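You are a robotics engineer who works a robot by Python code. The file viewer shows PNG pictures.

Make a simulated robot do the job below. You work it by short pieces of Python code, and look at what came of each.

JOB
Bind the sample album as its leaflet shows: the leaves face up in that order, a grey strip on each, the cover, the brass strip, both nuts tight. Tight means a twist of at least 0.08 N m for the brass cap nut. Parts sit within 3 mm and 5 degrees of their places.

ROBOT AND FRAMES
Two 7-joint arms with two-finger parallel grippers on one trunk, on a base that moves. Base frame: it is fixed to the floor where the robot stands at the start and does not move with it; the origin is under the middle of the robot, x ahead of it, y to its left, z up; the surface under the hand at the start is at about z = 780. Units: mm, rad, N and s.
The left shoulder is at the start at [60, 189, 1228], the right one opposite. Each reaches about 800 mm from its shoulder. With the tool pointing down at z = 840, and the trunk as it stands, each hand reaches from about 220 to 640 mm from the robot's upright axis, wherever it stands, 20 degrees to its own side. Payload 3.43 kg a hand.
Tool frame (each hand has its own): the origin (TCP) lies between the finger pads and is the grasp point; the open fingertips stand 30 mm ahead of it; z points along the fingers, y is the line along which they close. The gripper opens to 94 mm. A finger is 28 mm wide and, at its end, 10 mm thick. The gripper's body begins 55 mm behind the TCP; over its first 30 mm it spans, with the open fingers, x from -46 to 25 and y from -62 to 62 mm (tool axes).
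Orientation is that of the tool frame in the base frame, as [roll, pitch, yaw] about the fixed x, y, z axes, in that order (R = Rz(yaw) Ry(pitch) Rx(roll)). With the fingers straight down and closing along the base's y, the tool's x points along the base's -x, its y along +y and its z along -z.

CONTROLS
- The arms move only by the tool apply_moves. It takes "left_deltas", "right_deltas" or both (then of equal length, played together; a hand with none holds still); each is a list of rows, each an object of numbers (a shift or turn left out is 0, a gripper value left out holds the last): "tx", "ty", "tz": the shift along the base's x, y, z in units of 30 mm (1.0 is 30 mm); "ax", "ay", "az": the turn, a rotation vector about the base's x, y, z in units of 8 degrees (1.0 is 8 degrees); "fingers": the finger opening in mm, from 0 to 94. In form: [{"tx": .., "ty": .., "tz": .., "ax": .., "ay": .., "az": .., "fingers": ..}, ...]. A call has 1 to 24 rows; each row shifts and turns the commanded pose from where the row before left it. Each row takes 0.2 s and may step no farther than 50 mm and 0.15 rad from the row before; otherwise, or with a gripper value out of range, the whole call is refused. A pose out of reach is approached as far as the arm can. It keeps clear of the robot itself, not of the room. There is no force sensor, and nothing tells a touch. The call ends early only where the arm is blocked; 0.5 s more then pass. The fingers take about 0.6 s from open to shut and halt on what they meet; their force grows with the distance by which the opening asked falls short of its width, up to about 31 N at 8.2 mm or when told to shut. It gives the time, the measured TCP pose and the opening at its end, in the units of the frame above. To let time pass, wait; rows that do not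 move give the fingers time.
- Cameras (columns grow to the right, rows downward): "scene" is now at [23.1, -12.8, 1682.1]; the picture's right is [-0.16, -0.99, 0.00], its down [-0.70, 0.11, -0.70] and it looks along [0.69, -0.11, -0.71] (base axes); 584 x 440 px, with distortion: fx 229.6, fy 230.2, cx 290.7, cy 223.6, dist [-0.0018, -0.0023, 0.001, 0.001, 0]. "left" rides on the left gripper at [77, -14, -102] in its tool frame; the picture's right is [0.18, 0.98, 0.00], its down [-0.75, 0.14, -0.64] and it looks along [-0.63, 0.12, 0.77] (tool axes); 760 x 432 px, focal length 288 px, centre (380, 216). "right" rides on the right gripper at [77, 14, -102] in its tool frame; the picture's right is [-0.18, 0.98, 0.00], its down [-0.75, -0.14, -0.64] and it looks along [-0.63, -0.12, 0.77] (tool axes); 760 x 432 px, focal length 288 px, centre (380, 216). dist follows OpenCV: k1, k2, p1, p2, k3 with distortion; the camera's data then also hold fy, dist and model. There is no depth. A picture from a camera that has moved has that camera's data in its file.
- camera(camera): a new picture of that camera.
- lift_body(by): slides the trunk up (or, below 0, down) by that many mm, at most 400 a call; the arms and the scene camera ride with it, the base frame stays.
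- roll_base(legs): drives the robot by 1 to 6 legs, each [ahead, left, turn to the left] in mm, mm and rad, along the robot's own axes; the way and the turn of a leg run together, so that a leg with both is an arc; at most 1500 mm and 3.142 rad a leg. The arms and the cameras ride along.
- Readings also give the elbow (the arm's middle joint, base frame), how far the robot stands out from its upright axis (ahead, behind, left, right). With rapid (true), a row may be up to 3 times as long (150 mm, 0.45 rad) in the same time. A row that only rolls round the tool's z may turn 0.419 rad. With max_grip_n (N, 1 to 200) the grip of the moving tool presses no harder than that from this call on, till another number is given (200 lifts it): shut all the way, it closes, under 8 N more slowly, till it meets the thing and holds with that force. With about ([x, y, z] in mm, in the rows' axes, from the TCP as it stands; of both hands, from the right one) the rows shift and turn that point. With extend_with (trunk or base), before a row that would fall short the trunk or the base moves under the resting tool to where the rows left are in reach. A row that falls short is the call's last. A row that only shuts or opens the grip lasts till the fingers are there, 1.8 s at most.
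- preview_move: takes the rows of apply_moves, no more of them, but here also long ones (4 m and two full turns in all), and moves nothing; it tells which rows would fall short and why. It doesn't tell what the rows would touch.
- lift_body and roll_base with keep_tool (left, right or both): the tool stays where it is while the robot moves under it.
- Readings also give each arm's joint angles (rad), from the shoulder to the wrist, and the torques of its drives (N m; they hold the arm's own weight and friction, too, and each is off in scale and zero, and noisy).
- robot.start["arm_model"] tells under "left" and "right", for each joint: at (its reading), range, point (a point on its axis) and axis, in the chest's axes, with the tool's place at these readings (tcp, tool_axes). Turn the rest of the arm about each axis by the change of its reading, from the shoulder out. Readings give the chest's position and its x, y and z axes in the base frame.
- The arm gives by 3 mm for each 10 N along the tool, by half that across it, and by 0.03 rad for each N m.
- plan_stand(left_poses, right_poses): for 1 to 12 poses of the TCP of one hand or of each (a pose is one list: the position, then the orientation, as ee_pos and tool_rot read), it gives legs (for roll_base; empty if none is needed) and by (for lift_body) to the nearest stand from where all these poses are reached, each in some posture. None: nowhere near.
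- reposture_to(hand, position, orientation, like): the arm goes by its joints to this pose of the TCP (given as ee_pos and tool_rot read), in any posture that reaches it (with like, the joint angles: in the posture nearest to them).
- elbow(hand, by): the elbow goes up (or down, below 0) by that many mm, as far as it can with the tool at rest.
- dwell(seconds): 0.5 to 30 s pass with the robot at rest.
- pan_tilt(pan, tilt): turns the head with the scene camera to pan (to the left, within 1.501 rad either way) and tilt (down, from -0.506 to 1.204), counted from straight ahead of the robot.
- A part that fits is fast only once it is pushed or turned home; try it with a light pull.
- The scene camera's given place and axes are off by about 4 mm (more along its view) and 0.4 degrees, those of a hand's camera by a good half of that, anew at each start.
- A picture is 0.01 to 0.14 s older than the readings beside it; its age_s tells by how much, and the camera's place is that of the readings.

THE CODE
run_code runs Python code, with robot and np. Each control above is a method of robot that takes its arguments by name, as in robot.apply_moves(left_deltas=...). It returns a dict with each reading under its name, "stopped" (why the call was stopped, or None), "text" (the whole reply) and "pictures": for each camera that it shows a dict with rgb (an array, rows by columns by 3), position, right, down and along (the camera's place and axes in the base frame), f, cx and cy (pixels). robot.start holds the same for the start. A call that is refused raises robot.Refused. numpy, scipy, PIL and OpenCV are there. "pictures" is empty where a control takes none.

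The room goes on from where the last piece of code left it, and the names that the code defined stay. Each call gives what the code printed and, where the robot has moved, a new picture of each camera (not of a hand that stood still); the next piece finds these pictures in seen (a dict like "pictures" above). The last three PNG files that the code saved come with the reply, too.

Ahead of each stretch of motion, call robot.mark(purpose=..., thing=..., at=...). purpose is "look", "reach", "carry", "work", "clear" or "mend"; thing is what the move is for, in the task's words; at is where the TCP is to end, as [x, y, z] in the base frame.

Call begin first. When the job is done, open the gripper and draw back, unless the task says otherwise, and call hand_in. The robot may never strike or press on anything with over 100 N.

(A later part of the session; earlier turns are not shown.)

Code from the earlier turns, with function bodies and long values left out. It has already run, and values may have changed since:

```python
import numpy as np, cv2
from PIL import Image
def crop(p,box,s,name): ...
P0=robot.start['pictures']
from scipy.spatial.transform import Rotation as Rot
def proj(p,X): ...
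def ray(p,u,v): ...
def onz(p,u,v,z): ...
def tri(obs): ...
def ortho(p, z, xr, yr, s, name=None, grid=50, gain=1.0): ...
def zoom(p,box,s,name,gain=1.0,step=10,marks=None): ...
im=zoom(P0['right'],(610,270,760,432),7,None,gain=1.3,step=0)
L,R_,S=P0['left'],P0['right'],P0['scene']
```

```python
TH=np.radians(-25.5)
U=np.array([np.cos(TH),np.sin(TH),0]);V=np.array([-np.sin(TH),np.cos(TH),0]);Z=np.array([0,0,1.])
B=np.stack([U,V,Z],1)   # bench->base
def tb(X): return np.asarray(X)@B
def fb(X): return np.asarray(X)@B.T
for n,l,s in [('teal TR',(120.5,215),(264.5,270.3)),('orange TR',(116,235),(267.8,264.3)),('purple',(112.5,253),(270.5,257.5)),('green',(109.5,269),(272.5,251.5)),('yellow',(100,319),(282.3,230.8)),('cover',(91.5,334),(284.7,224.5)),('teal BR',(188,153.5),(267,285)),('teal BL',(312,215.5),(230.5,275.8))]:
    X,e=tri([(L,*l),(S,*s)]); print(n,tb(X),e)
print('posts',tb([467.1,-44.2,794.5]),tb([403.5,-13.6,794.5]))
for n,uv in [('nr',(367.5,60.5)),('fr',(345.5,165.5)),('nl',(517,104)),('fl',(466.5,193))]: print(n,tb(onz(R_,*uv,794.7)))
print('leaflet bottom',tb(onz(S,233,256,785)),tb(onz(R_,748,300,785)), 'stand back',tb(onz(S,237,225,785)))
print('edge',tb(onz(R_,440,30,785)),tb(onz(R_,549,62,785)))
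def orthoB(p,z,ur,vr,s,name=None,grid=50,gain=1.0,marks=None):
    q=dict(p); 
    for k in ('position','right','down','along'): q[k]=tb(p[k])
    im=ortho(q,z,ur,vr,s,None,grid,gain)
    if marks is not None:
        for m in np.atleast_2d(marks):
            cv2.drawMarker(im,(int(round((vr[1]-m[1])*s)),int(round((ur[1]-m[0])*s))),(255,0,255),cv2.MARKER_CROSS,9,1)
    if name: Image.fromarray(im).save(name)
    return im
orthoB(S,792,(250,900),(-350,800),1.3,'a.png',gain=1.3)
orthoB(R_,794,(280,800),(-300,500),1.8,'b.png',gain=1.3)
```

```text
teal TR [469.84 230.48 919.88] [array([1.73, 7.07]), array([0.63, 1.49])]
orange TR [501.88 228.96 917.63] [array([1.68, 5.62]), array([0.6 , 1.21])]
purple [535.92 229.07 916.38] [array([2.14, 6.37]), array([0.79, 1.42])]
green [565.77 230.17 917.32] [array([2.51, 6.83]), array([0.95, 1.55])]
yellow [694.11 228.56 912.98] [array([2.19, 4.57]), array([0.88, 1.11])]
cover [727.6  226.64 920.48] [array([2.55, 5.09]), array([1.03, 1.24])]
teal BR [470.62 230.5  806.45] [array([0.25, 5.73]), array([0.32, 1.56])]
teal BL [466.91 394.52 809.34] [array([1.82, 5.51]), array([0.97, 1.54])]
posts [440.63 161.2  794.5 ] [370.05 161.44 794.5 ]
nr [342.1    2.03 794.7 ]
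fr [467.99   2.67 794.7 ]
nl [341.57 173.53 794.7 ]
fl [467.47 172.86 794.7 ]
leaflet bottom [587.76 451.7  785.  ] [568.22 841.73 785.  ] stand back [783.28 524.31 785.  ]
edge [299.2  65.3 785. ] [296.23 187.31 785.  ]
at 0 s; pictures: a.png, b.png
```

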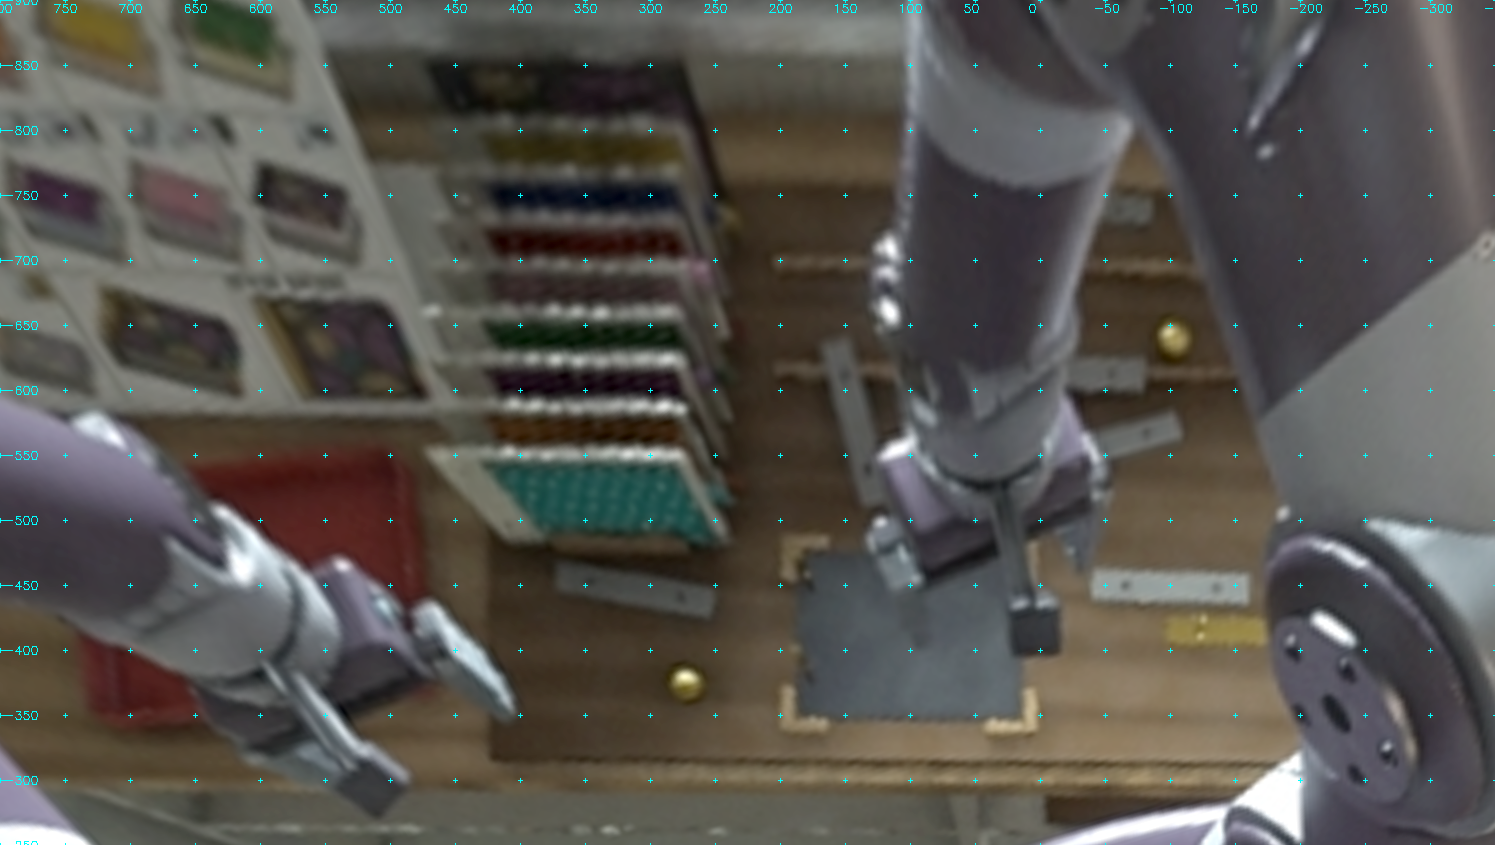

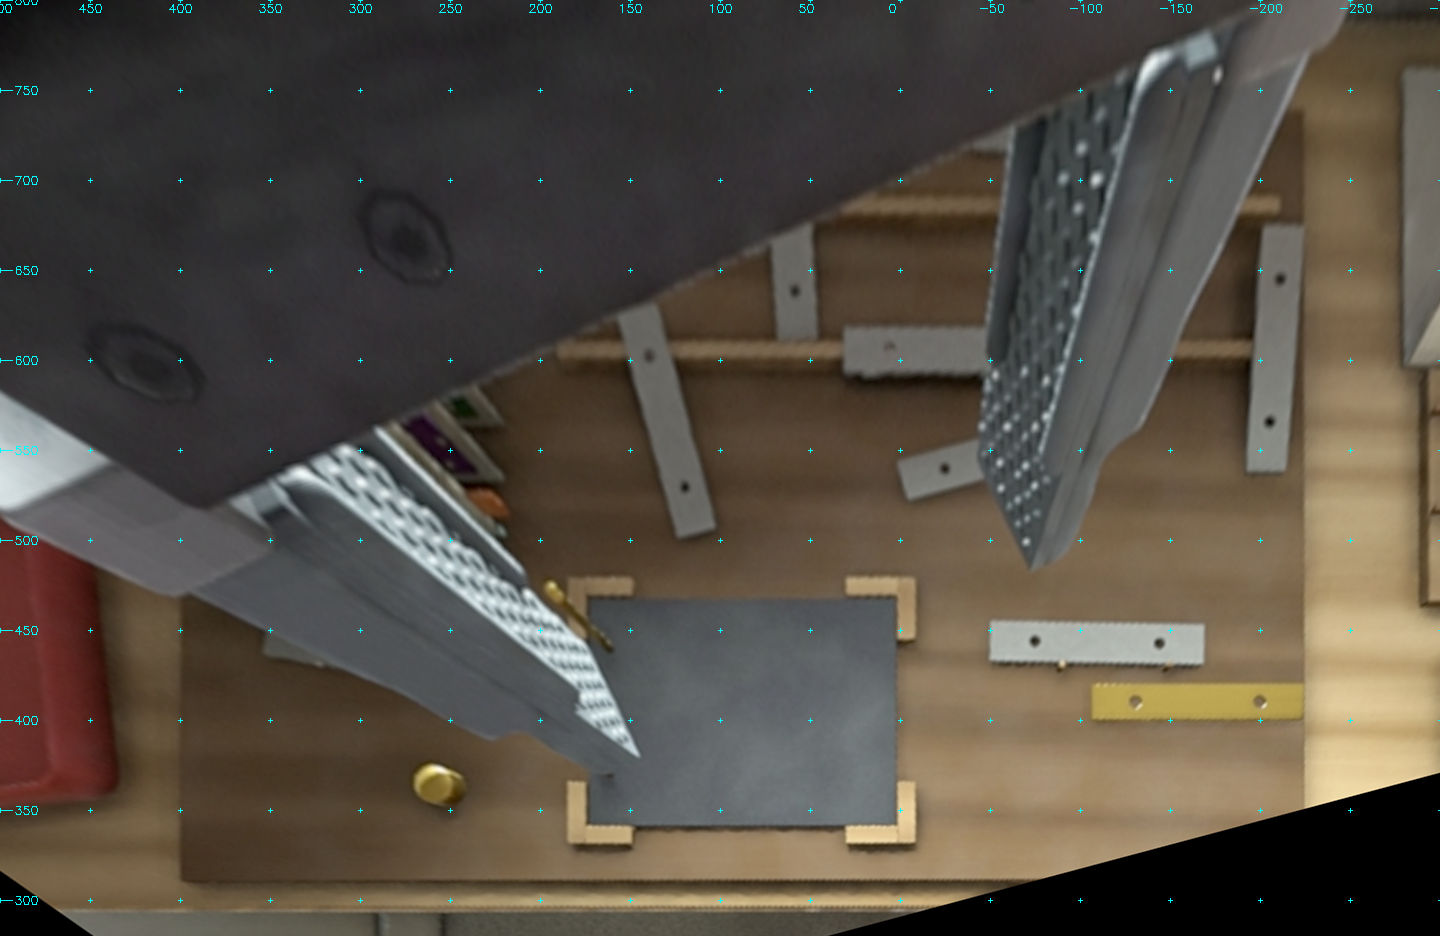

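```python
def Rx(a): return Rot.from_rotvec([np.radians(a),0,0]).as_matrix()
def Ry(a): return Rot.from_rotvec([0,np.radians(a),0]).as_matrix()
def Rz(a): return Rot.from_rotvec([0,0,np.radians(a)]).as_matrix()
def frame(x,z):
    x=np.array(x,float);z=np.array(z,float);z/=np.linalg.norm(z);x-=z*(x@z);x/=np.linalg.norm(x);return np.stack([x,np.cross(z,x),z],1)
def pose6(p,R): return list(map(float,fb(p)))+list(map(float,Rot.from_matrix(B@R).as_euler('xyz')))
def Rleaf(al): return Rx(-al)@frame([0,0,1],[0,1,0])    # fingers toward +v, tilted down by al
def Rflat(al,tilt=0): return Rx(-tilt)@Ry(90)@Rleaf(al)
def Rdown(psi): return Rz(psi)@frame([-1,0,0],[0,0,-1])  # psi=0: camera toward the robot
print(Rleaf(20),Rflat(20,10))
AM=robot.start['arm_model']
def fk(side,q):
    m=AM[side];R=np.eye(3);t=np.zeros(3);pts=[];axs=[]
    for i in range(7):
        a=np.array(m['axis'][i]);a=a/np.linalg.norm(a);p=np.array(m['point'][i])
        pts.append(R@p+t);axs.append(R@a)
        Ri=Rot.from_rotvec(a*(q[i]-m['at'][i])).as_matrix()
        t=R@(p-Ri@p)+t;R=R@Ri
    return R@np.array(m['tcp'])+t,R@np.array(m['tool_axes']).T,np.array(pts),np.array(axs)
from scipy.optimize import least_squares
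def ik(side,p,R,stand,q0=None,w=0.5):
    # stand=(u,v,heading deg in bench,chest z)
    Rc=Rz(stand[2]);c=np.array([stand[0],stand[1],stand[3]])
    pc=Rc.T@(np.array(p)-c);Rt=Rc.T@R
    rg=np.array(AM[side]['range']);q0=np.array(AM[side]['at']) if q0 is None else np.clip(q0,rg[:,0]+0.051,rg[:,1]-0.051)
    def f(q):
        P,Q,_,_=fk(side,q)
        return np.r_[P-pc,200*Rot.from_matrix(Q@Rt.T).as_rotvec(),w*(q-q0)]
    r=least_squares(f,q0,bounds=(rg[:,0]+0.05,rg[:,1]-0.05),max_nfev=80)
    return r.x,np.linalg.norm(r.fun[:6])
for al in (0,20):
    rp=[pose6([726,235,885],Rleaf(al)),pose6([470,235,885],Rleaf(al)),pose6([430,15,870],Rflat(al,10)),pose6([405,161,825],Rdown(0)),pose6([610,-205,825],Rdown(0)),pose6([725,-45,825],Rdown(90))]
    print(robot.plan_stand(right_poses=rp)['text'])
    print(robot.plan_stand(right_poses=rp[:4])['text'])
zoom(S,(130,300,430,440),4.5,'a.png',gain=1.6,step=20)
```

```text
[[ 0.    1.    0.  ]
 [ 0.34  0.    0.94]
 [ 0.94  0.   -0.34]] [[ 0.94  0.   -0.34]
 [ 0.34 -0.17  0.93]
 [-0.06 -0.98 -0.16]]
solution.py:74: UserWarning: Gimbal lock detected. Setting third angle to zero since it is not possible to uniquely determine all angles.
legs: [[0.0, -150.0, 0.0], [0.0, 0.0, 1.047]]
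by: -200.0
legs: [[0.0, 0.0, 0.524]]
by: -300.0
legs: [[75.0, -75.0, 0.0], [0.0, 0.0, 1.047]]
by: -100.0
legs: [[75.0, -75.0, 0.0], [0.0, 0.0, 1.047]]
by: -100.0
at 0 s; pictures: scene, a.png
```

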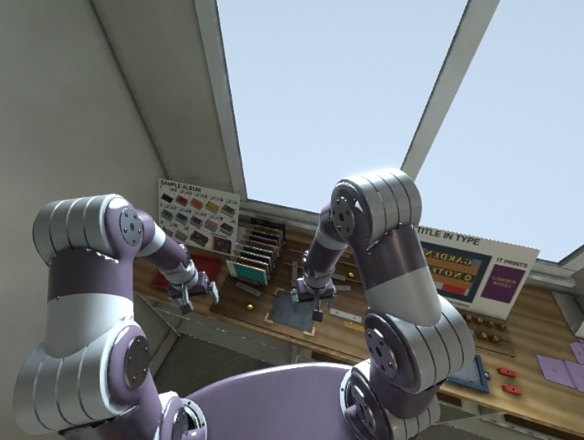

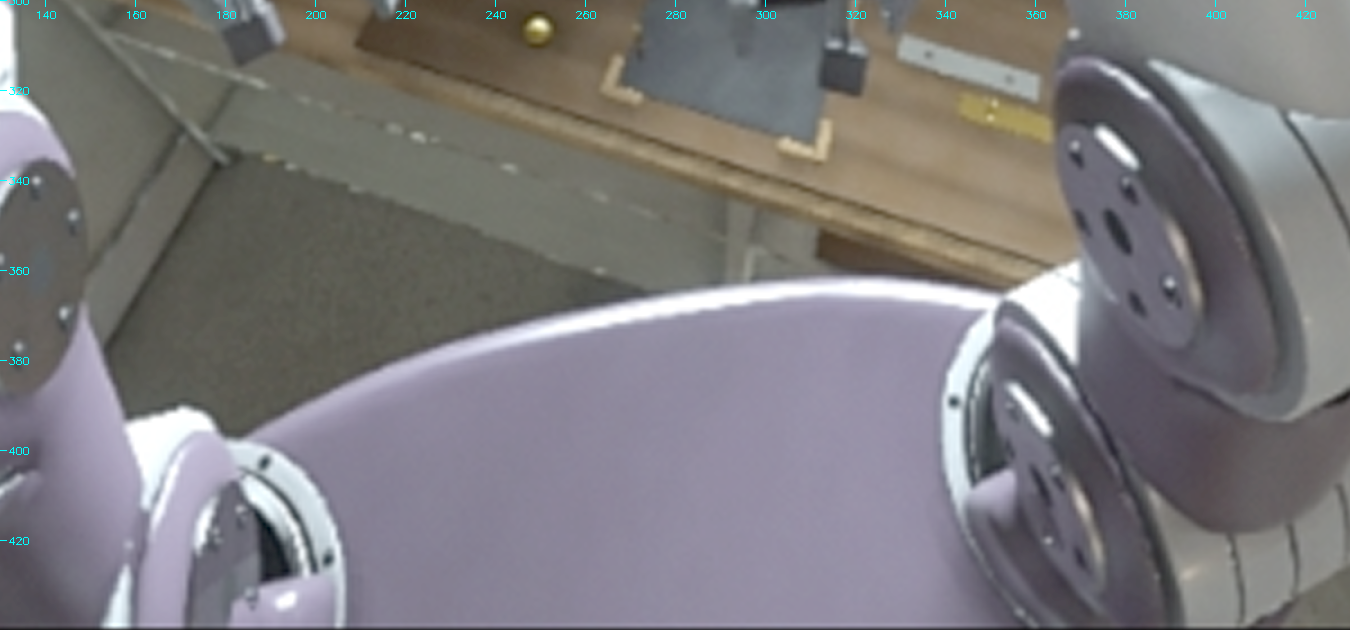

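```python
import warnings; warnings.filterwarnings('ignore')
qside=np.array([0,0.8,0.4,1.4,1.5,-1.5,0]);qside2=np.array([0,0.8,0.4,1.4,-1.5,-1.5,0])
st=(70,100,20,1150)
for q0 in (qside,qside2):
    for n,p,R in [('leaf630',[630,230,885],Rleaf(20)),('flat',[435,10,860],Rflat(20,0))]:
        q,e=ik('right',p,R,st,q0,w=0.1);print(n,q,round(e,1))
def chk(st,al=20,verbose=False):
    res=[]
    q0=np.array([0,0.8,0.4,1.4,SG*1.5,-1.5,0])
    for n,p,R in [('cover',[728,235,885],Rleaf(al)),('coverout',[728,30,915],Rleaf(al)),('yellow',[694,235,885],Rleaf(al)),('teal',[470,235,885],Rleaf(al)),('tealout',[470,30,930],Rleaf(al)),('flat',[435,10,860],Rflat(al,0)),('flat2',[435,-30,840],Rflat(al,25))]:
        q,e=ik('right',p,R,st,q0,w=0.1);res.append((n,q,e))
    for n,p,R in [('G',[725,-50,822],Rdown(90)),('B',[670,58,822],Rdown(0)),('F',[610,-207,822],Rdown(0)),('pl',[405,161,825],Rdown(0)),('plhi',[405,161,900],Rdown(0)),('brass',[410,-165,822],Rdown(90)),('nutn',[370,161,890],Rdown(0))]:
        q,e=ik('right',p,R,st,None,w=0.1);res.append((n,q,e))
    if verbose:
        for n,q,e in res: print(n,q,round(e,1))
    return {n:round(e) for n,q,e in res if e>1}
```

```text
leaf630 [0.06 0.7  1.28 0.5  1.57 0.91 0.71] 43.8
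flat [ 0.73  1.12  0.86  1.05 -2.29 -1.64 -1.49] 0.0
leaf630 [ 0.14  0.99  0.82  0.78 -1.58 -1.16 -2.55] 0.0
flat [ 0.73  1.19  0.69  1.2  -2.3  -1.61 -1.52] 0.0
at 0 s; pictures: none, as the robot has not moved
```

```python
def toolR(r,side): return Rot.from_euler('xyz',r[side+'_tool_rot']).as_matrix()
def intool(p,r,side):
    R=toolR(r,side);t=np.array(r[side+'_ee_pos']);q=dict(p)
    q['position']=R.T@(p['position']-t)
    for k in ('right','down','along'): q[k]=R.T@p[k]
    return q
for side in ('right','left'):
    T=intool(P0[side],robot.start,side); print({k:np.round(T[k],4).tolist() for k in ('position','right','down','along')})
T=intool(P0['right'],robot.start,'right')
mk=[proj(T,[x,y,z]) for x in (-14,14) for y in (-47,47,-57,57) for z in (30,0,-30)]
zoom(P0['right'],(150,110,650,350),3,'a.png',gain=1.3,step=20,marks=mk)
# rectify the plane x=+14 of the tool
s=8;ys=np.arange(-85*s,85*s)/s;zs=40-np.arange(110*s)/s
X=np.stack(np.broadcast_arrays(14.,ys[None,:],zs[:,None]),-1);uv=proj(T,X).astype(np.float32)
im=cv2.remap(T['rgb'],uv[...,0],uv[...,1],cv2.INTER_CUBIC)
for y in range(-80,81,10):
    for z in range(-60,41,10): cv2.drawMarker(im,(int((y+85)*s),int((40-z)*s)),(0,255,255),cv2.MARKER_CROSS,5,1)
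    cv2.putText(im,str(y),(int((y+85)*s)-8,20),0,0.4,(0,255,255))
for z in range(-60,41,10): cv2.putText(im,str(z),(3,int((40-z)*s)),0,0.4,(0,255,255))
Image.fromarray(im).save('b.png')
```

```text
{'position': [76.2123, 15.0147, -100.6871], 'right': [-0.183, 0.9831, 0.0004], 'down': [-0.7521, -0.1398, -0.644], 'along': [-0.633, -0.1181, 0.765]}
{'position': [75.8823, -13.3812, -100.9516], 'right': [0.1861, 0.9825, -0.001], 'down': [-0.7524, 0.1417, -0.6433], 'along': [-0.6319, 0.1204, 0.7656]}
at 0 s; pictures: a.png, b.png
```

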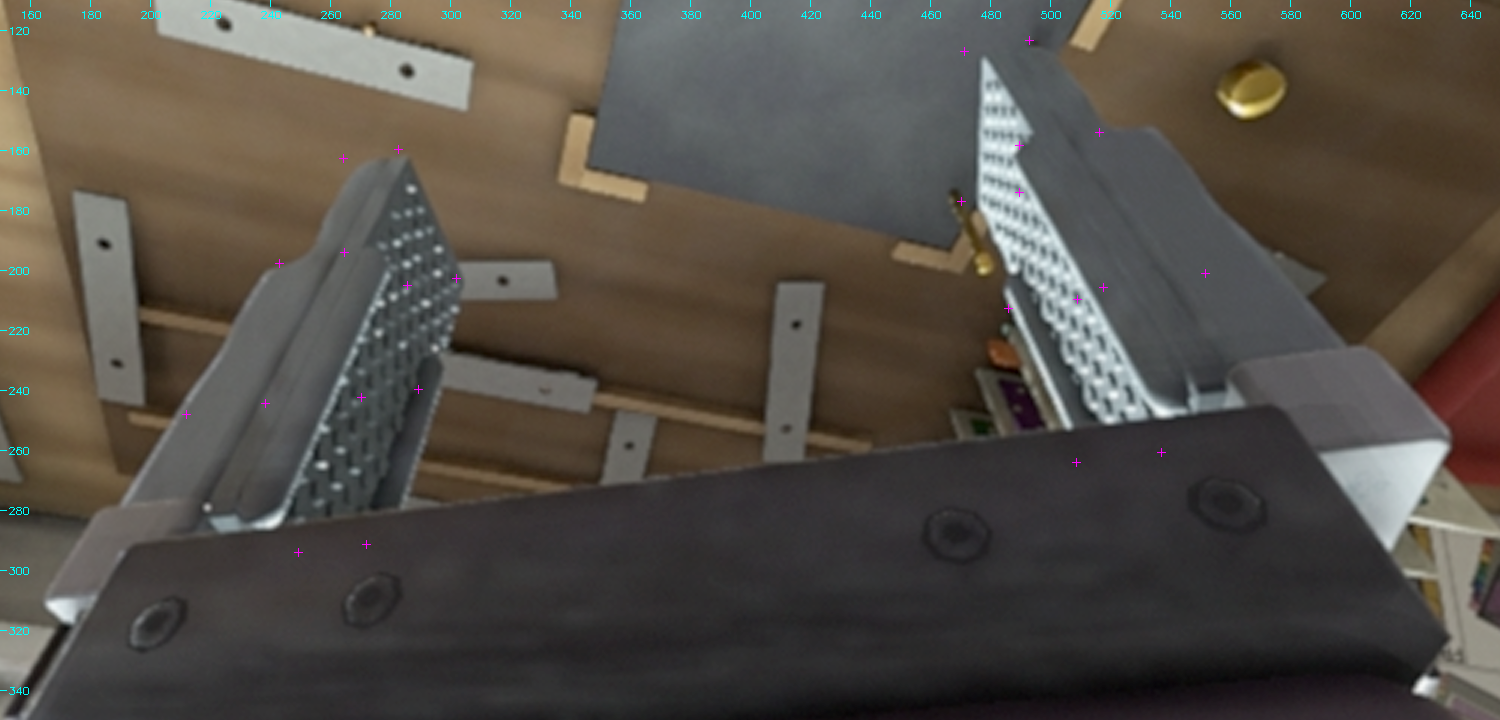

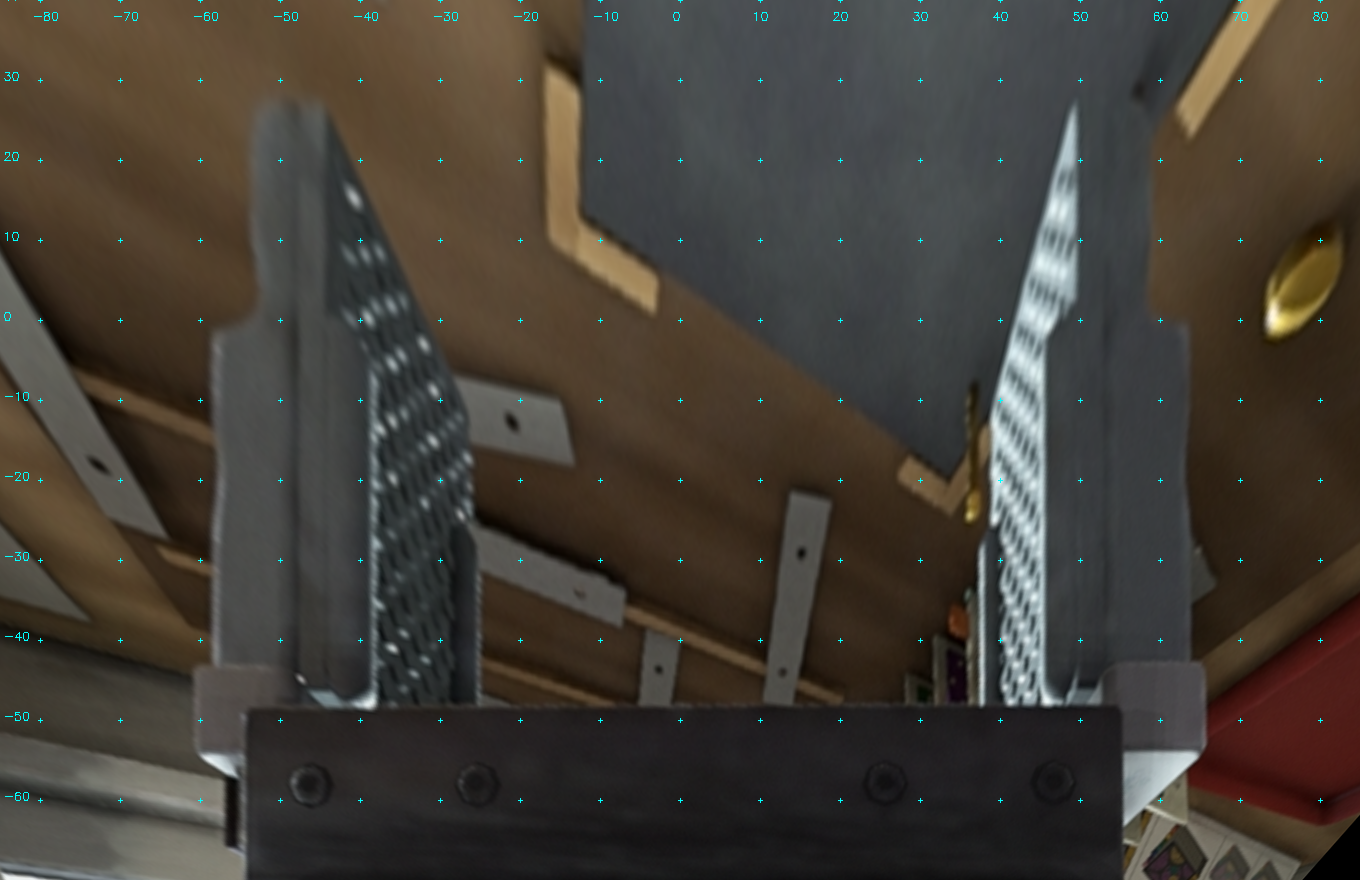

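```python
SG=-1
for u0 in (60,100,130):
  for hd in (10,25):
    for zc in (1100,1160,1228):
        st=(u0,100,hd,zc); print(st,chk(st))
```

```text
(60, 100, 10, 1100) {'cover': 10, 'coverout': 1, 'G': 12}
(60, 100, 10, 1160) {'cover': 22, 'coverout': 11, 'G': 10}
(60, 100, 10, 1228) {'cover': 41, 'coverout': 27, 'yellow': 19, 'G': 15}
(60, 100, 25, 1100) {}
(60, 100, 25, 1160) {}
(60, 100, 25, 1228) {'cover': 10, 'coverout': 4}
(100, 100, 10, 1100) {}
(100, 100, 10, 1160) {}
(100, 100, 10, 1228) {'cover': 15, 'coverout': 2}
(100, 100, 25, 1100) {}
(100, 100, 25, 1160) {'teal': 8}
(100, 100, 25, 1228) {'teal': 12, 'tealout': 8}
(130, 100, 10, 1100) {}
(130, 100, 10, 1160) {}
(130, 100, 10, 1228) {'teal': 2, 'tealout': 7}
(130, 100, 25, 1100) {'teal': 7}
(130, 100, 25, 1160) {'teal': 20, 'tealout': 9}
(130, 100, 25, 1228) {'teal': 25, 'tealout': 21, 'brass': 6}
at 0 s; pictures: none, as the robot has not moved
```

```python
for st in [(75,110,22,1130),(85,130,18,1130),(75,60,22,1130)]:
    print(st);chk(st,20,True)
```

```text
(75, 110, 22, 1130)
cover [ 0.22  1.36  0.37  0.54 -1.75 -1.23 -2.22] 0.0
coverout [ 0.61  1.3   0.35  0.6  -1.98 -1.52 -2.27] 0.0
yellow [ 0.21  1.16  0.58  0.68 -1.69 -1.2  -2.37] 0.0
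teal [ 0.08  0.33  1.44  1.18 -1.33 -1.17 -2.95] 0.0
tealout [ 0.8   0.3   1.21  1.43 -2.05 -1.31 -2.95] 0.0
flat [ 0.81  1.11  0.72  1.27 -2.35 -1.61 -1.53] 0.0
flat2 [ 0.87  0.91  0.7   1.42 -2.47 -1.24 -1.34] 0.0
G [ 0.4   1.21  0.09  1.07 -0.    0.78 -1.58] 0.0
B [ 0.17  1.04  0.2   1.3  -0.    0.61  0.21] 0.0
F [ 0.76  0.92  0.28  1.46 -0.    0.48 -0.38] 0.0
pl [-0.4   0.58  0.56  1.97  0.01  0.04  0.77] 0.0
plhi [-0.4   0.35  0.48  2.08  0.    0.23  0.78] 0.0
brass [ 0.91  0.29  0.97  1.88 -1.15  0.   -0.95] 0.0
nutn [-0.49  0.33  0.53  2.14  0.    0.14  0.87] 0.0
(85, 130, 18, 1130)
cover [ 0.18  1.36  0.38  0.55 -1.76 -1.24 -2.22] 0.0
coverout [ 0.56  1.33  0.32  0.58 -1.99 -1.54 -2.26] 0.0
yellow [ 0.17  1.15  0.58  0.69 -1.7  -1.21 -2.37] 0.0
teal [ 0.05  0.32  1.46  1.18 -1.37 -1.18 -2.95] 0.0
tealout [ 0.76  0.33  1.17  1.44 -2.08 -1.31 -2.95] 0.0
flat [ 0.77  1.12  0.7   1.26 -2.38 -1.62 -1.52] 0.0
flat2 [ 0.83  0.92  0.68  1.41 -2.5  -1.26 -1.33] 0.0
G [ 0.35  1.22  0.08  1.06 -0.    0.78 -1.6 ] 0.0
B [ 0.13  1.04  0.2   1.3  -0.    0.6   0.19] 0.0
F [ 0.72  0.94  0.27  1.44 -0.    0.49 -0.4 ] 0.0
pl [-0.44  0.6   0.52  2.03  0.27  0.    0.48] 0.0
plhi [-0.44  0.33  0.49  2.11  0.    0.21  0.75] 0.0
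brass [ 0.88  0.34  0.91  1.89 -1.17  0.   -0.97] 0.0
nutn [-0.53  0.31  0.54  2.17  0.    0.12  0.84] 0.0
(75, 60, 22, 1130)
cover [ 0.13  1.45  0.29  0.48 -1.72 -1.17 -2.14] 0.0
coverout [ 0.51  1.24  0.41  0.64 -1.92 -1.44 -2.29] 0.0
yellow [ 0.12  1.21  0.53  0.63 -1.64 -1.14 -2.31] 0.0
teal [-0.08  0.43  1.31  1.21 -1.18 -1.14 -2.95] 0.0
tealout [ 0.64  0.22  1.3   1.44 -1.88 -1.27 -2.95] 0.0
flat [ 0.67  1.07  0.78  1.29 -2.21 -1.57 -1.57] 0.0
flat2 [ 0.73  0.86  0.77  1.46 -2.32 -1.19 -1.37] 0.0
G [ 0.3   1.22  0.08  1.05 -0.    0.78 -1.49] 0.0
B [ 0.07  1.09  0.17  1.23 -0.    0.65  0.31] 0.0
F [ 0.65  0.88  0.32  1.52 -0.    0.43 -0.27] 0.0
pl [-0.51  0.64  0.5   1.85  0.    0.15  0.89] 0.0
plhi [-0.51  0.43  0.43  1.96  0.    0.32  0.89] 0.0
brass [ 0.71  0.16  1.14  1.85 -1.05  0.   -0.85] 0.0
nutn [-0.6   0.41  0.47  2.02  0.    0.24  0.98] 0.0
at 0 s; pictures: none, as the robot has not moved
```

```python
for st in [(55,100,24,1080),(55,100,24,1030)]:
    print(st);chk(st,20,True)
CT={s:intool(P0[s],robot.start,s) for s in ('left','right')}
def camat(side,p,R):
    T=CT[side];q={k:T[k] for k in ('f','cx','cy')}
    q['position']=np.array(p)+R@T['position']
    for k in ('right','down','along'): q[k]=R@T[k]
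    return q
def occl(side,p,R,X,w=94):
    # is X hidden by the gripper's own body/fingers?
    c=CT[side]['position'];x=R.T@(np.array(X,float)-p)
    for t in np.linspace(0,1,300):
        P=c+t*(x-c)
        if -46<P[0]<25 and abs(P[1])<62 and -100<P[2]<-53: return 'body'
        if abs(P[0])<15 and w/2-1<abs(P[1])<w/2+(11 if P[2]>0 else 16) and -55<P[2]<31: return 'finger'
    return ''
PF=np.array([440.6,161.3,850]);PN=np.array([370.1,161.3,850])
for p,R in [([405,290,880],Rdown(-45)),([420,290,890],Rdown(-30)),([405,270,900],Rdown(-60)),([400,280,900],Rx(-20)@Rdown(0)),([400,270,890],Rx(-25)@Rdown(0)),([400,270,890],Rx(-25)@Rdown(-30)),([405,265,900],Rx(-20)@Rdown(-90))]:
    c=camat('left',p,R)
    print(p,'cam',c['position'],[(proj(c,X).round(),occl('left',np.array(p),R,X),round(np.linalg.norm(X-c['position']))) for X in (PF,PN,PF-[0,0,55],PN-[0,0,55])])
```

```text
(55, 100, 24, 1080)
cover [ 0.25  1.29  0.33  0.56 -1.77 -1.24 -2.12] 0.0
coverout [ 0.63  1.23  0.31  0.61 -1.97 -1.54 -2.18] 0.0
yellow [ 0.24  1.07  0.54  0.72 -1.72 -1.21 -2.27] 0.0
teal [ 0.11  0.24  1.29  1.37 -1.36 -1.16 -2.88] 0.0
tealout [ 0.8   0.19  1.1   1.55 -2.03 -1.35 -2.85] 0.0
flat [ 0.82  0.94  0.72  1.37 -2.31 -1.64 -1.49] 0.0
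flat2 [ 0.87  0.77  0.68  1.51 -2.45 -1.3  -1.28] 0.0
G [ 0.42  1.16  0.05  1.03 -0.    0.9  -1.57] 0.0
B [ 0.2   0.98  0.16  1.28 -0.    0.73  0.22] 0.0
F [ 0.78  0.83  0.25  1.47 -0.    0.59 -0.35] 0.0
pl [-0.34  0.45  0.5   2.    0.    0.2   0.76] 0.0
plhi [-0.34  0.26  0.39  2.08  0.    0.41  0.76] 0.0
brass [ 0.9   0.49  0.37  2.28 -1.12  0.   -0.92] 0.0
nutn [-0.43  0.23  0.43  2.16  0.    0.33  0.85] 0.0
(55, 100, 24, 1030)
cover [ 0.25  1.14  0.36  0.65 -1.79 -1.25 -2.08] 0.0
coverout [ 0.63  1.1   0.32  0.68 -1.98 -1.56 -2.13] 0.0
yellow [ 0.24  0.94  0.54  0.8  -1.73 -1.21 -2.22] 0.0
teal [ 0.11  0.08  1.22  1.49 -1.4  -1.14 -2.78] 0.0
tealout [ 0.8   0.07  1.    1.66 -2.05 -1.39 -2.76] 0.0
flat [ 0.82  0.77  0.73  1.49 -2.31 -1.67 -1.46] 0.0
flat2 [ 0.87  0.62  0.65  1.62 -2.46 -1.36 -1.24] 0.0
G [ 0.42  1.16 -0.21  1.26 -0.    0.91 -1.57] 5.5
B [ 0.2   0.88  0.14  1.31 -0.    0.82  0.22] 0.0
F [ 0.77  0.73  0.22  1.51 -0.    0.69 -0.35] 0.0
pl [-0.34  0.32  0.43  2.06  0.    0.33  0.76] 0.0
plhi [-0.34  0.16  0.32  2.09  0.    0.58  0.76] 0.0
brass [ 0.9   0.22  0.48  2.23 -0.01  0.21 -2.04] 0.0
nutn [-0.43  0.11  0.35  2.18  0.    0.5   0.85] 0.0
[405, 290, 880] cam [341.88 334.19 980.95] [(array([263., 287.]), 'body', 238), (array([174., 229.]), 'body', 219), (array([282., 236.]), '', 272), (array([213., 180.]), 'finger', 255)]
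[420, 290, 890] cam [347.59 316.35 990.95] [(array([211., 239.]), 'body', 229), (array([120., 150.]), '', 211), (array([240., 192.]), 'finger', 267), (array([176., 113.]), '', 251)]
[405, 270, 900] cam [ 355.47  329.03 1000.95] [(array([324., 269.]), 'body', 241), (array([240., 227.]), 'finger', 226), (array([333., 224.]), '', 279), (array([264., 183.]), 'finger', 266)]
[400, 280, 900] cam [324.12 301.95 999.44] [(array([239., 154.]), 'finger', 236), (array([224.,  43.]), '', 210), (array([284., 129.]), 'finger', 274), (array([282.,  35.]), '', 252)]
[400, 270, 890] cam [324.12 300.54 987.15] [(array([255., 160.]), 'finger', 228), (array([244.,  50.]), '', 201), (array([303., 136.]), '', 264), (array([304.,  42.]), '', 242)]
[400, 270, 890] cam [327.59 336.55 970.36] [(array([299., 205.]), '', 241), (array([246., 125.]), '', 217), (array([333., 165.]), '', 272), (array([294.,  89.]), '', 252)]
[405, 265, 900] cam [391.62 370.83 968.91] [(array([402., 224.]), '', 246), (array([319., 212.]), '', 242), (array([404., 173.]), '', 277), (array([329., 160.]), '', 273)]
at 0 s; pictures: none, as the robot has not moved
```

```python
def hull(w=94):
    pts=[]
    for x in (-14,14):
        for s in (-1,1):
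            pts+= [[x,s*(w/2+10),30],[x,s*(w/2+15),0],[x,s*w/2,30]]
    yb=max(55,w/2+16)
    for x in (-46,25):
        for y in (-yb,yb):
            for z in (-55,-85): pts.append([x,y,z])
    for a in range(0,360,45):
        for z in (-110,-160,-205,-250): pts.append([52*np.cos(np.radians(a)),52*np.sin(np.radians(a)),z])
    return np.array(pts,float)
def campts(side):
    c=CT[side]['position'];return np.array([c+[x,y,z] for x in (-22,22) for y in (-22,22) for z in (-25,15)])
rng=np.random.default_rng(0)
def occl2(side,p,R,Xs,w):
    c=CT[side]['position'];x=(Xs-p)@R;t=np.linspace(0,1,80)[:,None,None];P=c+t*(x-c)
    b=(P[...,0]>-48)&(P[...,0]<27)&(abs(P[...,1])<64)&(P[...,2]>-100)&(P[...,2]<-51)
    f=(abs(P[...,0])<17)&(abs(P[...,1])>w/2-3)&(abs(P[...,1])<w/2+np.where(P[...,2]>2,13,18))&(P[...,2]>-55)&(P[...,2]<33)
    return (b|f).any(0)
Xs=np.array([PF+[8,0,15],PN+[-8,0,15],PF+[8,12,0],PN+[-8,12,0],PF-[0,0,50],PN-[0,0,50],PF+[0,-12,0],PN+[0,-12,0]])
best=[]
for it in range(150000):
    w=rng.choice([0,40,94]);p=rng.uniform([250,240,850],[450,340,1000]);a=(rng.uniform(-40,10),rng.uniform(-35,25),rng.uniform(-100,30))
    R=Rx(a[0])@Ry(a[1])@Rdown(a[2])
    c=camat('left',p,R);uv=proj(c,Xs)
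    if not(np.all(uv>20) and np.all(uv[:,0]<740)): continue
    H=np.r_[hull(w),campts('left')]@R.T+p
    if (H[:,1]<238).any() or ((H[:,0]>450)&(H[:,2]<975)).any() or (H[:,2]<830).any(): continue
    if occl2('left',p,R,Xs,w).any(): continue
    el=[np.degrees(np.arcsin((c['position']-X)[2]/np.linalg.norm(c['position']-X))) for X in (PF,PN)]
    res=min(np.linalg.svd(np.array([proj(c,X+[1,0,0])-proj(c,X),proj(c,X+[0,1,0])-proj(c,X)]))[1][1] for X in (PF,PN))
    best.append((res,min(el),w,p,np.array(a),uv[:2].round(),c['position']))
best.sort(key=lambda b:-b[0])
for b in best[:12]: print(b)
best.sort(key=lambda b:-b[1]-40*b[0])
print()
for b in best[:12]: print(b)
```

```text
(np.float64(1.5941939100030278), np.float64(52.9387890870108), np.int64(40), array([362.18, 319.33, 934.24]), array([ 0.92, 24.99, 18.51]), array([[ 23., 198.],
       [ 61.,  39.]]), array([ 343.45,  280.62, 1053.73]))
(np.float64(1.572167851765716), np.float64(40.716363741062054), np.int64(0), array([357.81, 308.32, 876.41]), array([-12.67,  19.68,  21.18]), array([[ 26., 207.],
       [ 64.,  32.]]), array([329.73, 295.12, 999.56]))
(np.float64(1.5629972217849515), np.float64(41.35271441059184), np.int64(40), array([354.87, 315.96, 883.99]), array([-13.49,  21.3 ,  22.25]), array([[ 22., 199.],
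       [ 66.,  33.]]), array([ 330.84,  303.43, 1008.06]))
(np.float64(1.4617406505021056), np.float64(50.831463711500106), np.int64(0), array([326.8 , 308.76, 937.56]), array([-7.23, 24.35, 28.9 ]), array([[ 36., 206.],
       [102.,  77.]]), array([ 313.8 ,  275.44, 1059.42]))
(np.float64(1.4249490012732628), np.float64(40.76246983495922), np.int64(0), array([349.94, 326.65, 893.34]), array([-17.2 ,  22.99,  22.37]), array([[ 40., 196.],
       [ 87.,  50.]]), array([ 329.47,  322.24, 1018.6 ]))
(np.float64(1.3956326470202114), np.float64(48.73249724617468), np.int64(40), array([354.16, 337.32, 938.12]), array([-8.94, 23.46, 23.15]), array([[ 44., 168.],
       [ 90.,  33.]]), array([ 335.18,  314.07, 1061.52]))
(np.float64(1.3929970686658533), np.float64(46.93505970080341), np.int64(40), array([365.78, 338.94, 926.3 ]), array([-5.73, 24.31, 13.45]), array([[ 47., 203.],
       [ 66.,  56.]]), array([ 342.91,  320.52, 1049.86]))
(np.float64(1.3773282041280044), np.float64(53.68650231512), np.int64(0), array([357.06, 330.9 , 959.49]), array([-5.12, 24.79, 23.45]), array([[ 56., 165.],
       [105.,  37.]]), array([ 341.02,  299.17, 1081.41]))
(np.float64(1.3760731701375086), np.float64(48.70699837987485), np.int64(0), array([363.67, 296.22, 910.24]), array([-5.36, 17.81, 16.25]), array([[101., 212.],
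       [125.,  61.]]), array([ 328.76,  273.24, 1030.16]))
(np.float64(1.375465776522341), np.float64(39.724329109765335), np.int64(40), array([359.29, 297.2 , 874.31]), array([-17.  ,  14.99,  22.46]), array([[ 76., 195.],
       [114.,  34.]]), array([322.61, 291.07, 995.74]))
(np.float64(1.350477348814981), np.float64(47.91300520852175), np.int64(94), array([343.54, 303.03, 918.11]), array([-17.91,  22.31,  28.42]), array([[ 98., 193.],
       [161.,  72.]]), array([ 326.  ,  293.25, 1043.51]))
(np.float64(1.3369948091902433), np.float64(51.554075494905504), np.int64(40), array([362.17, 307.76, 931.85]), array([-7.89, 21.99, 19.11]), array([[104., 195.],
       [140.,  60.]]), array([ 337.55,  286.94, 1054.69]))

(np.float64(1.5941939100030278), np.float64(52.9387890870108), np.int64(40), array([362.18, 319.33, 934.24]), array([ 0.92, 24.99, 18.51]), array([[ 23., 198.],
       [ 61.,  39.]]), array([ 343.45,  280.62, 1053.73]))
(np.float64(1.1033337585454757), np.float64(65.52607141355517), np.int64(40), array([430.06, 296.38, 999.32]), array([-3.79, 23.19,  9.05]), array([[206., 137.],
       [224.,  24.]]), array([ 402.87,  279.31, 1122.2 ]))
(np.float64(1.4617406505021056), np.float64(50.831463711500106), np.int64(0), array([326.8 , 308.76, 937.56]), array([-7.23, 24.35, 28.9 ]), array([[ 36., 206.],
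       [102.,  77.]]), array([ 313.8 ,  275.44, 1059.42]))
(np.float64(1.1304553836305595), np.float64(64.00308108418693), np.int64(0), array([416.86, 298.59, 991.65]), array([-3.82, 21.89, 11.37]), array([[192., 142.],
       [213.,  25.]]), array([ 387.92,  278.6 , 1113.68]))
(np.float64(1.328377810802482), np.float64(55.77894151512309), np.int64(40), array([361.18, 315.73, 964.35]), array([ 2.73, 19.88, 17.99]), array([[ 76., 178.],
       [102.,  41.]]), array([ 331.53,  273.98, 1080.57]))
(np.float64(1.3773282041280044), np.float64(53.68650231512), np.int64(0), array([357.06, 330.9 , 959.49]), array([-5.12, 24.79, 23.45]), array([[ 56., 165.],
       [105.,  37.]]), array([ 341.02,  299.17, 1081.41]))
(np.float64(1.297661741398656), np.float64(55.81777347766543), np.int64(40), array([362.77, 305.27, 953.11]), array([-4.99, 24.04, 18.77]), array([[115., 195.],
       [153.,  70.]]), array([ 342.21,  278.73, 1075.59]))
(np.float64(1.1922347295010576), np.float64(59.9719825223365), np.int64(40), array([384.93, 292.33, 967.3 ]), array([-8.7 , 17.86, 22.84]), array([[175., 143.],
       [219.,  27.]]), array([ 354.26,  268.56, 1088.22]))
(np.float64(1.1916460544909353), np.float64(59.861902737509546), np.int64(0), array([378.72, 324.56, 999.57]), array([ 2.96, 20.16, 15.45]), array([[108., 150.],
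       [127.,  28.]]), array([ 348.2 ,  285.37, 1116.46]))
(np.float64(1.278078864046311), np.float64(56.3490516084827), np.int64(0), array([405.27, 308.04, 947.33]), array([ 1.18, 21.84,  1.51]), array([[141., 194.],
       [134.,  53.]]), array([ 372.74,  290.16, 1068.78]))
(np.float64(1.3241592565212381), np.float64(54.3063660437438), np.int64(0), array([385.94, 305.68, 939.1 ]), array([-2.23, 17.98, 13.15]), array([[120., 173.],
       [136.,  26.]]), array([ 349.73,  279.99, 1058.08]))
(np.float64(1.2817987349878954), np.float64(55.713830183692515), np.int64(40), array([344.23, 327.33, 984.26]), array([-0.81, 19.83, 26.71]), array([[ 59., 144.],
       [105.,  24.]]), array([ 320.37,  282.91, 1100.82]))
at 0 s; pictures: none, as the robot has not moved
```

```python
LOG=[('start',robot.start,P0)]
def show(r):
    for s in ('left','right'):
        R=B.T@toolR(r,s)
        print(s,'pos',tb(r[s+'_ee_pos']),'z',np.round(R[:,2],3).tolist(),'x',np.round(R[:,0],3).tolist(),'w',r[s+'_gripper_width'],'q',r[s+'_joint angles'])
    print('t',r['time_s'],'stopped',r['stopped'],'chest',tb(r['chest position']),r['robot x, y, heading'])
robot.mark(purpose='reach',thing='red leaf (stand within reach of the rack)',at=[423,-73,1021])
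r=robot.roll_base(legs=[[101,63,0]]);print(r['text'])
if r['stopped'] is None:
    r=robot.lift_body(by=-125,keep_tool='both');print(r['text'])
show(r)
```

```text
time_s: 4.8
left_ee_pos: [462.8, 254.0, 1008.6]
left_tool_rot: [-3.14, -0.003, 3.14]
left_gripper_width: 94.0
left_joint angles: [0.063, 0.382, 0.468, 1.913, 0.0, 0.379, -0.065]
left_joint torques: [-0.67, -10.74, -7.59, -2.03, -0.05, 0.03, 0.0]
left_elbow: [327.2, 246.0, 1455.2]
right_ee_pos: [390.8, -91.1, 1021.8]
right_tool_rot: [3.141, -0.004, 3.141]
right_gripper_width: 93.9
right_joint angles: [-0.202, 0.234, 0.471, 2.185, 0.0, 0.253, 0.202]
right_joint torques: [0.34, -8.68, -7.02, -2.22, 0.01, 0.12, 0.02]
right_elbow: [291.5, -111.0, 1483.9]
trunk travel left (down, up): [-800.0, 190.0]
robot x, y, heading: [71.9, 42.5, -0.003]
stands out: [440.0, 259.0, 272.0, 266.0]
chest position: [69.9, 44.7, 1228.4]
chest axes: [[1.0, 0.0, -0.0014], [0.0, 1.0, -0.0002], [0.0014, 0.0002, 1.0]]
head pan, tilt: [-0.161, 0.791]
stopped in leg 1: the robot was blocked (the scanner: something stands in the base's way); the commanded pose is now the measured one
left pos [ 308.37  428.5  1008.6 ] z [-0.002, -0.003, -1.0] x [-0.903, -0.429, 0.003] w 94.0 q [0.063, 0.382, 0.468, 1.913, 0.0, 0.379, -0.065]
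right pos [ 391.95   86.02 1021.8 ] z [-0.004, -0.001, -1.0] x [-0.903, -0.43, 0.004] w 93.9 q [-0.202, 0.234, 0.471, 2.185, 0.0, 0.253, 0.202]
t 4.8 stopped stopped in leg 1: the robot was blocked (the scanner: something stands in the base's way); the commanded pose is now the measured one chest [  43.85   70.44 1228.4 ] [71.9, 42.5, -0.003]
at 5 s; pictures: scene, right, left
```

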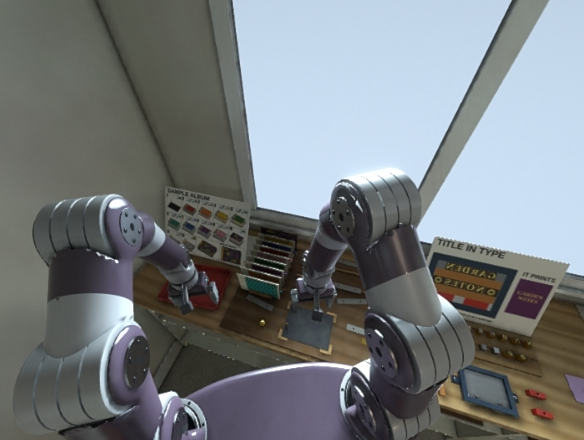

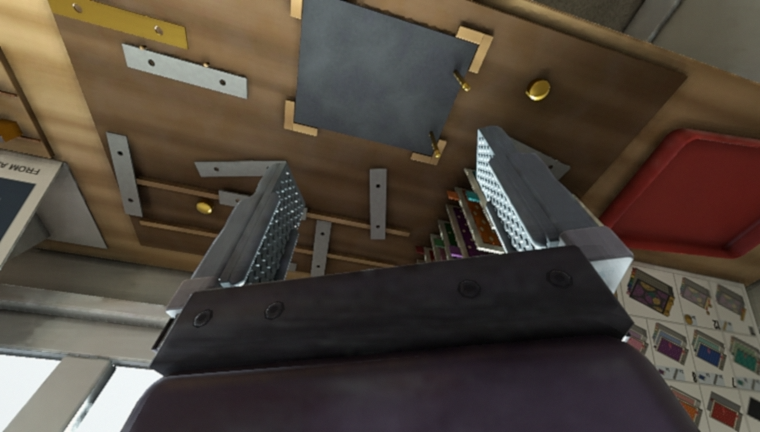

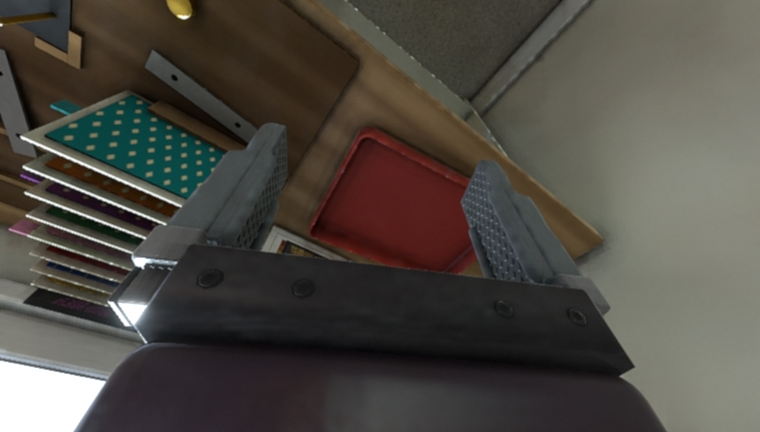

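```python
LOG.append(('rolled',r,seen))
P1=seen
for st in [(43.85,70.4,25.5,1110),(43.85,70.4,25.5,1070)]:
    print(st);chk(st,20,True)
orthoB(P1['right'],794,(300,800),(-300,500),1.8,'a.png',gain=1.3)
zoom(P1['left'],(0,0,300,340),3.5,'b.png',gain=1.3)
zoom(P1['right'],(390,130,540,280),7,'c.png',gain=1.4)
```

```text
(43.85, 70.4, 25.5, 1110)
cover [ 0.23  1.54  0.15  0.42 -1.78 -1.22 -2.03] 0.0
coverout [ 0.6   1.35  0.26  0.54 -1.95 -1.51 -2.17] 0.0
yellow [ 0.22  1.24  0.45  0.6  -1.7  -1.18 -2.23] 0.0
teal [ 0.06  0.4   1.26  1.25 -1.28 -1.14 -2.9 ] 0.0
tealout [ 0.74  0.25  1.17  1.46 -1.94 -1.31 -2.88] 0.0
flat [ 0.76  1.04  0.73  1.29 -2.24 -1.62 -1.5 ] 0.0
flat2 [ 0.82  0.85  0.7   1.45 -2.37 -1.26 -1.3 ] 0.0
G [ 0.4   1.27  0.02  0.94 -0.    0.9  -1.52] 0.0
B [ 0.18  1.1   0.13  1.18 -0.    0.74  0.26] 0.0
F [ 0.74  0.9   0.26  1.45 -0.    0.54 -0.29] 0.0
pl [-0.36  0.58  0.49  1.88  0.    0.19  0.8 ] 0.0
plhi [-0.36  0.39  0.41  1.98  0.    0.37  0.8 ] 0.0
brass [ 0.81  0.36  0.76  2.02 -1.07  0.   -0.87] 0.0
nutn [-0.44  0.36  0.45  2.05  0.    0.29  0.89] 0.0
(43.85, 70.4, 25.5, 1070)
cover [ 0.23  1.36  0.25  0.51 -1.78 -1.22 -2.04] 0.0
coverout [ 0.6   1.22  0.3   0.61 -1.95 -1.51 -2.15] 0.0
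yellow [ 0.22  1.11  0.48  0.68 -1.71 -1.18 -2.2 ] 0.0
teal [ 0.06  0.25  1.24  1.35 -1.31 -1.12 -2.83] 0.0
tealout [ 0.74  0.14  1.11  1.56 -1.96 -1.33 -2.82] 0.0
flat [ 0.76  0.89  0.75  1.39 -2.24 -1.64 -1.48] 0.0
flat2 [ 0.82  0.72  0.69  1.54 -2.38 -1.29 -1.27] 0.0
G [ 0.4   1.28 -0.21  1.15 -0.    0.91 -1.52] 2.6
B [ 0.18  1.01  0.12  1.22 -0.    0.79  0.26] 0.0
F [ 0.74  0.81  0.24  1.49 -0.    0.61 -0.29] 0.0
pl [-0.36  0.47  0.45  1.94  0.    0.28  0.8 ] 0.0
plhi [-0.36  0.3   0.35  2.    0.    0.49  0.8 ] 0.0
brass [ 0.81  0.51  0.27  2.36 -1.07  0.   -0.87] 0.0
nutn [-0.44  0.26  0.39  2.08  0.    0.41  0.89] 0.0
at 5 s; pictures: a.png, b.png, c.png
```

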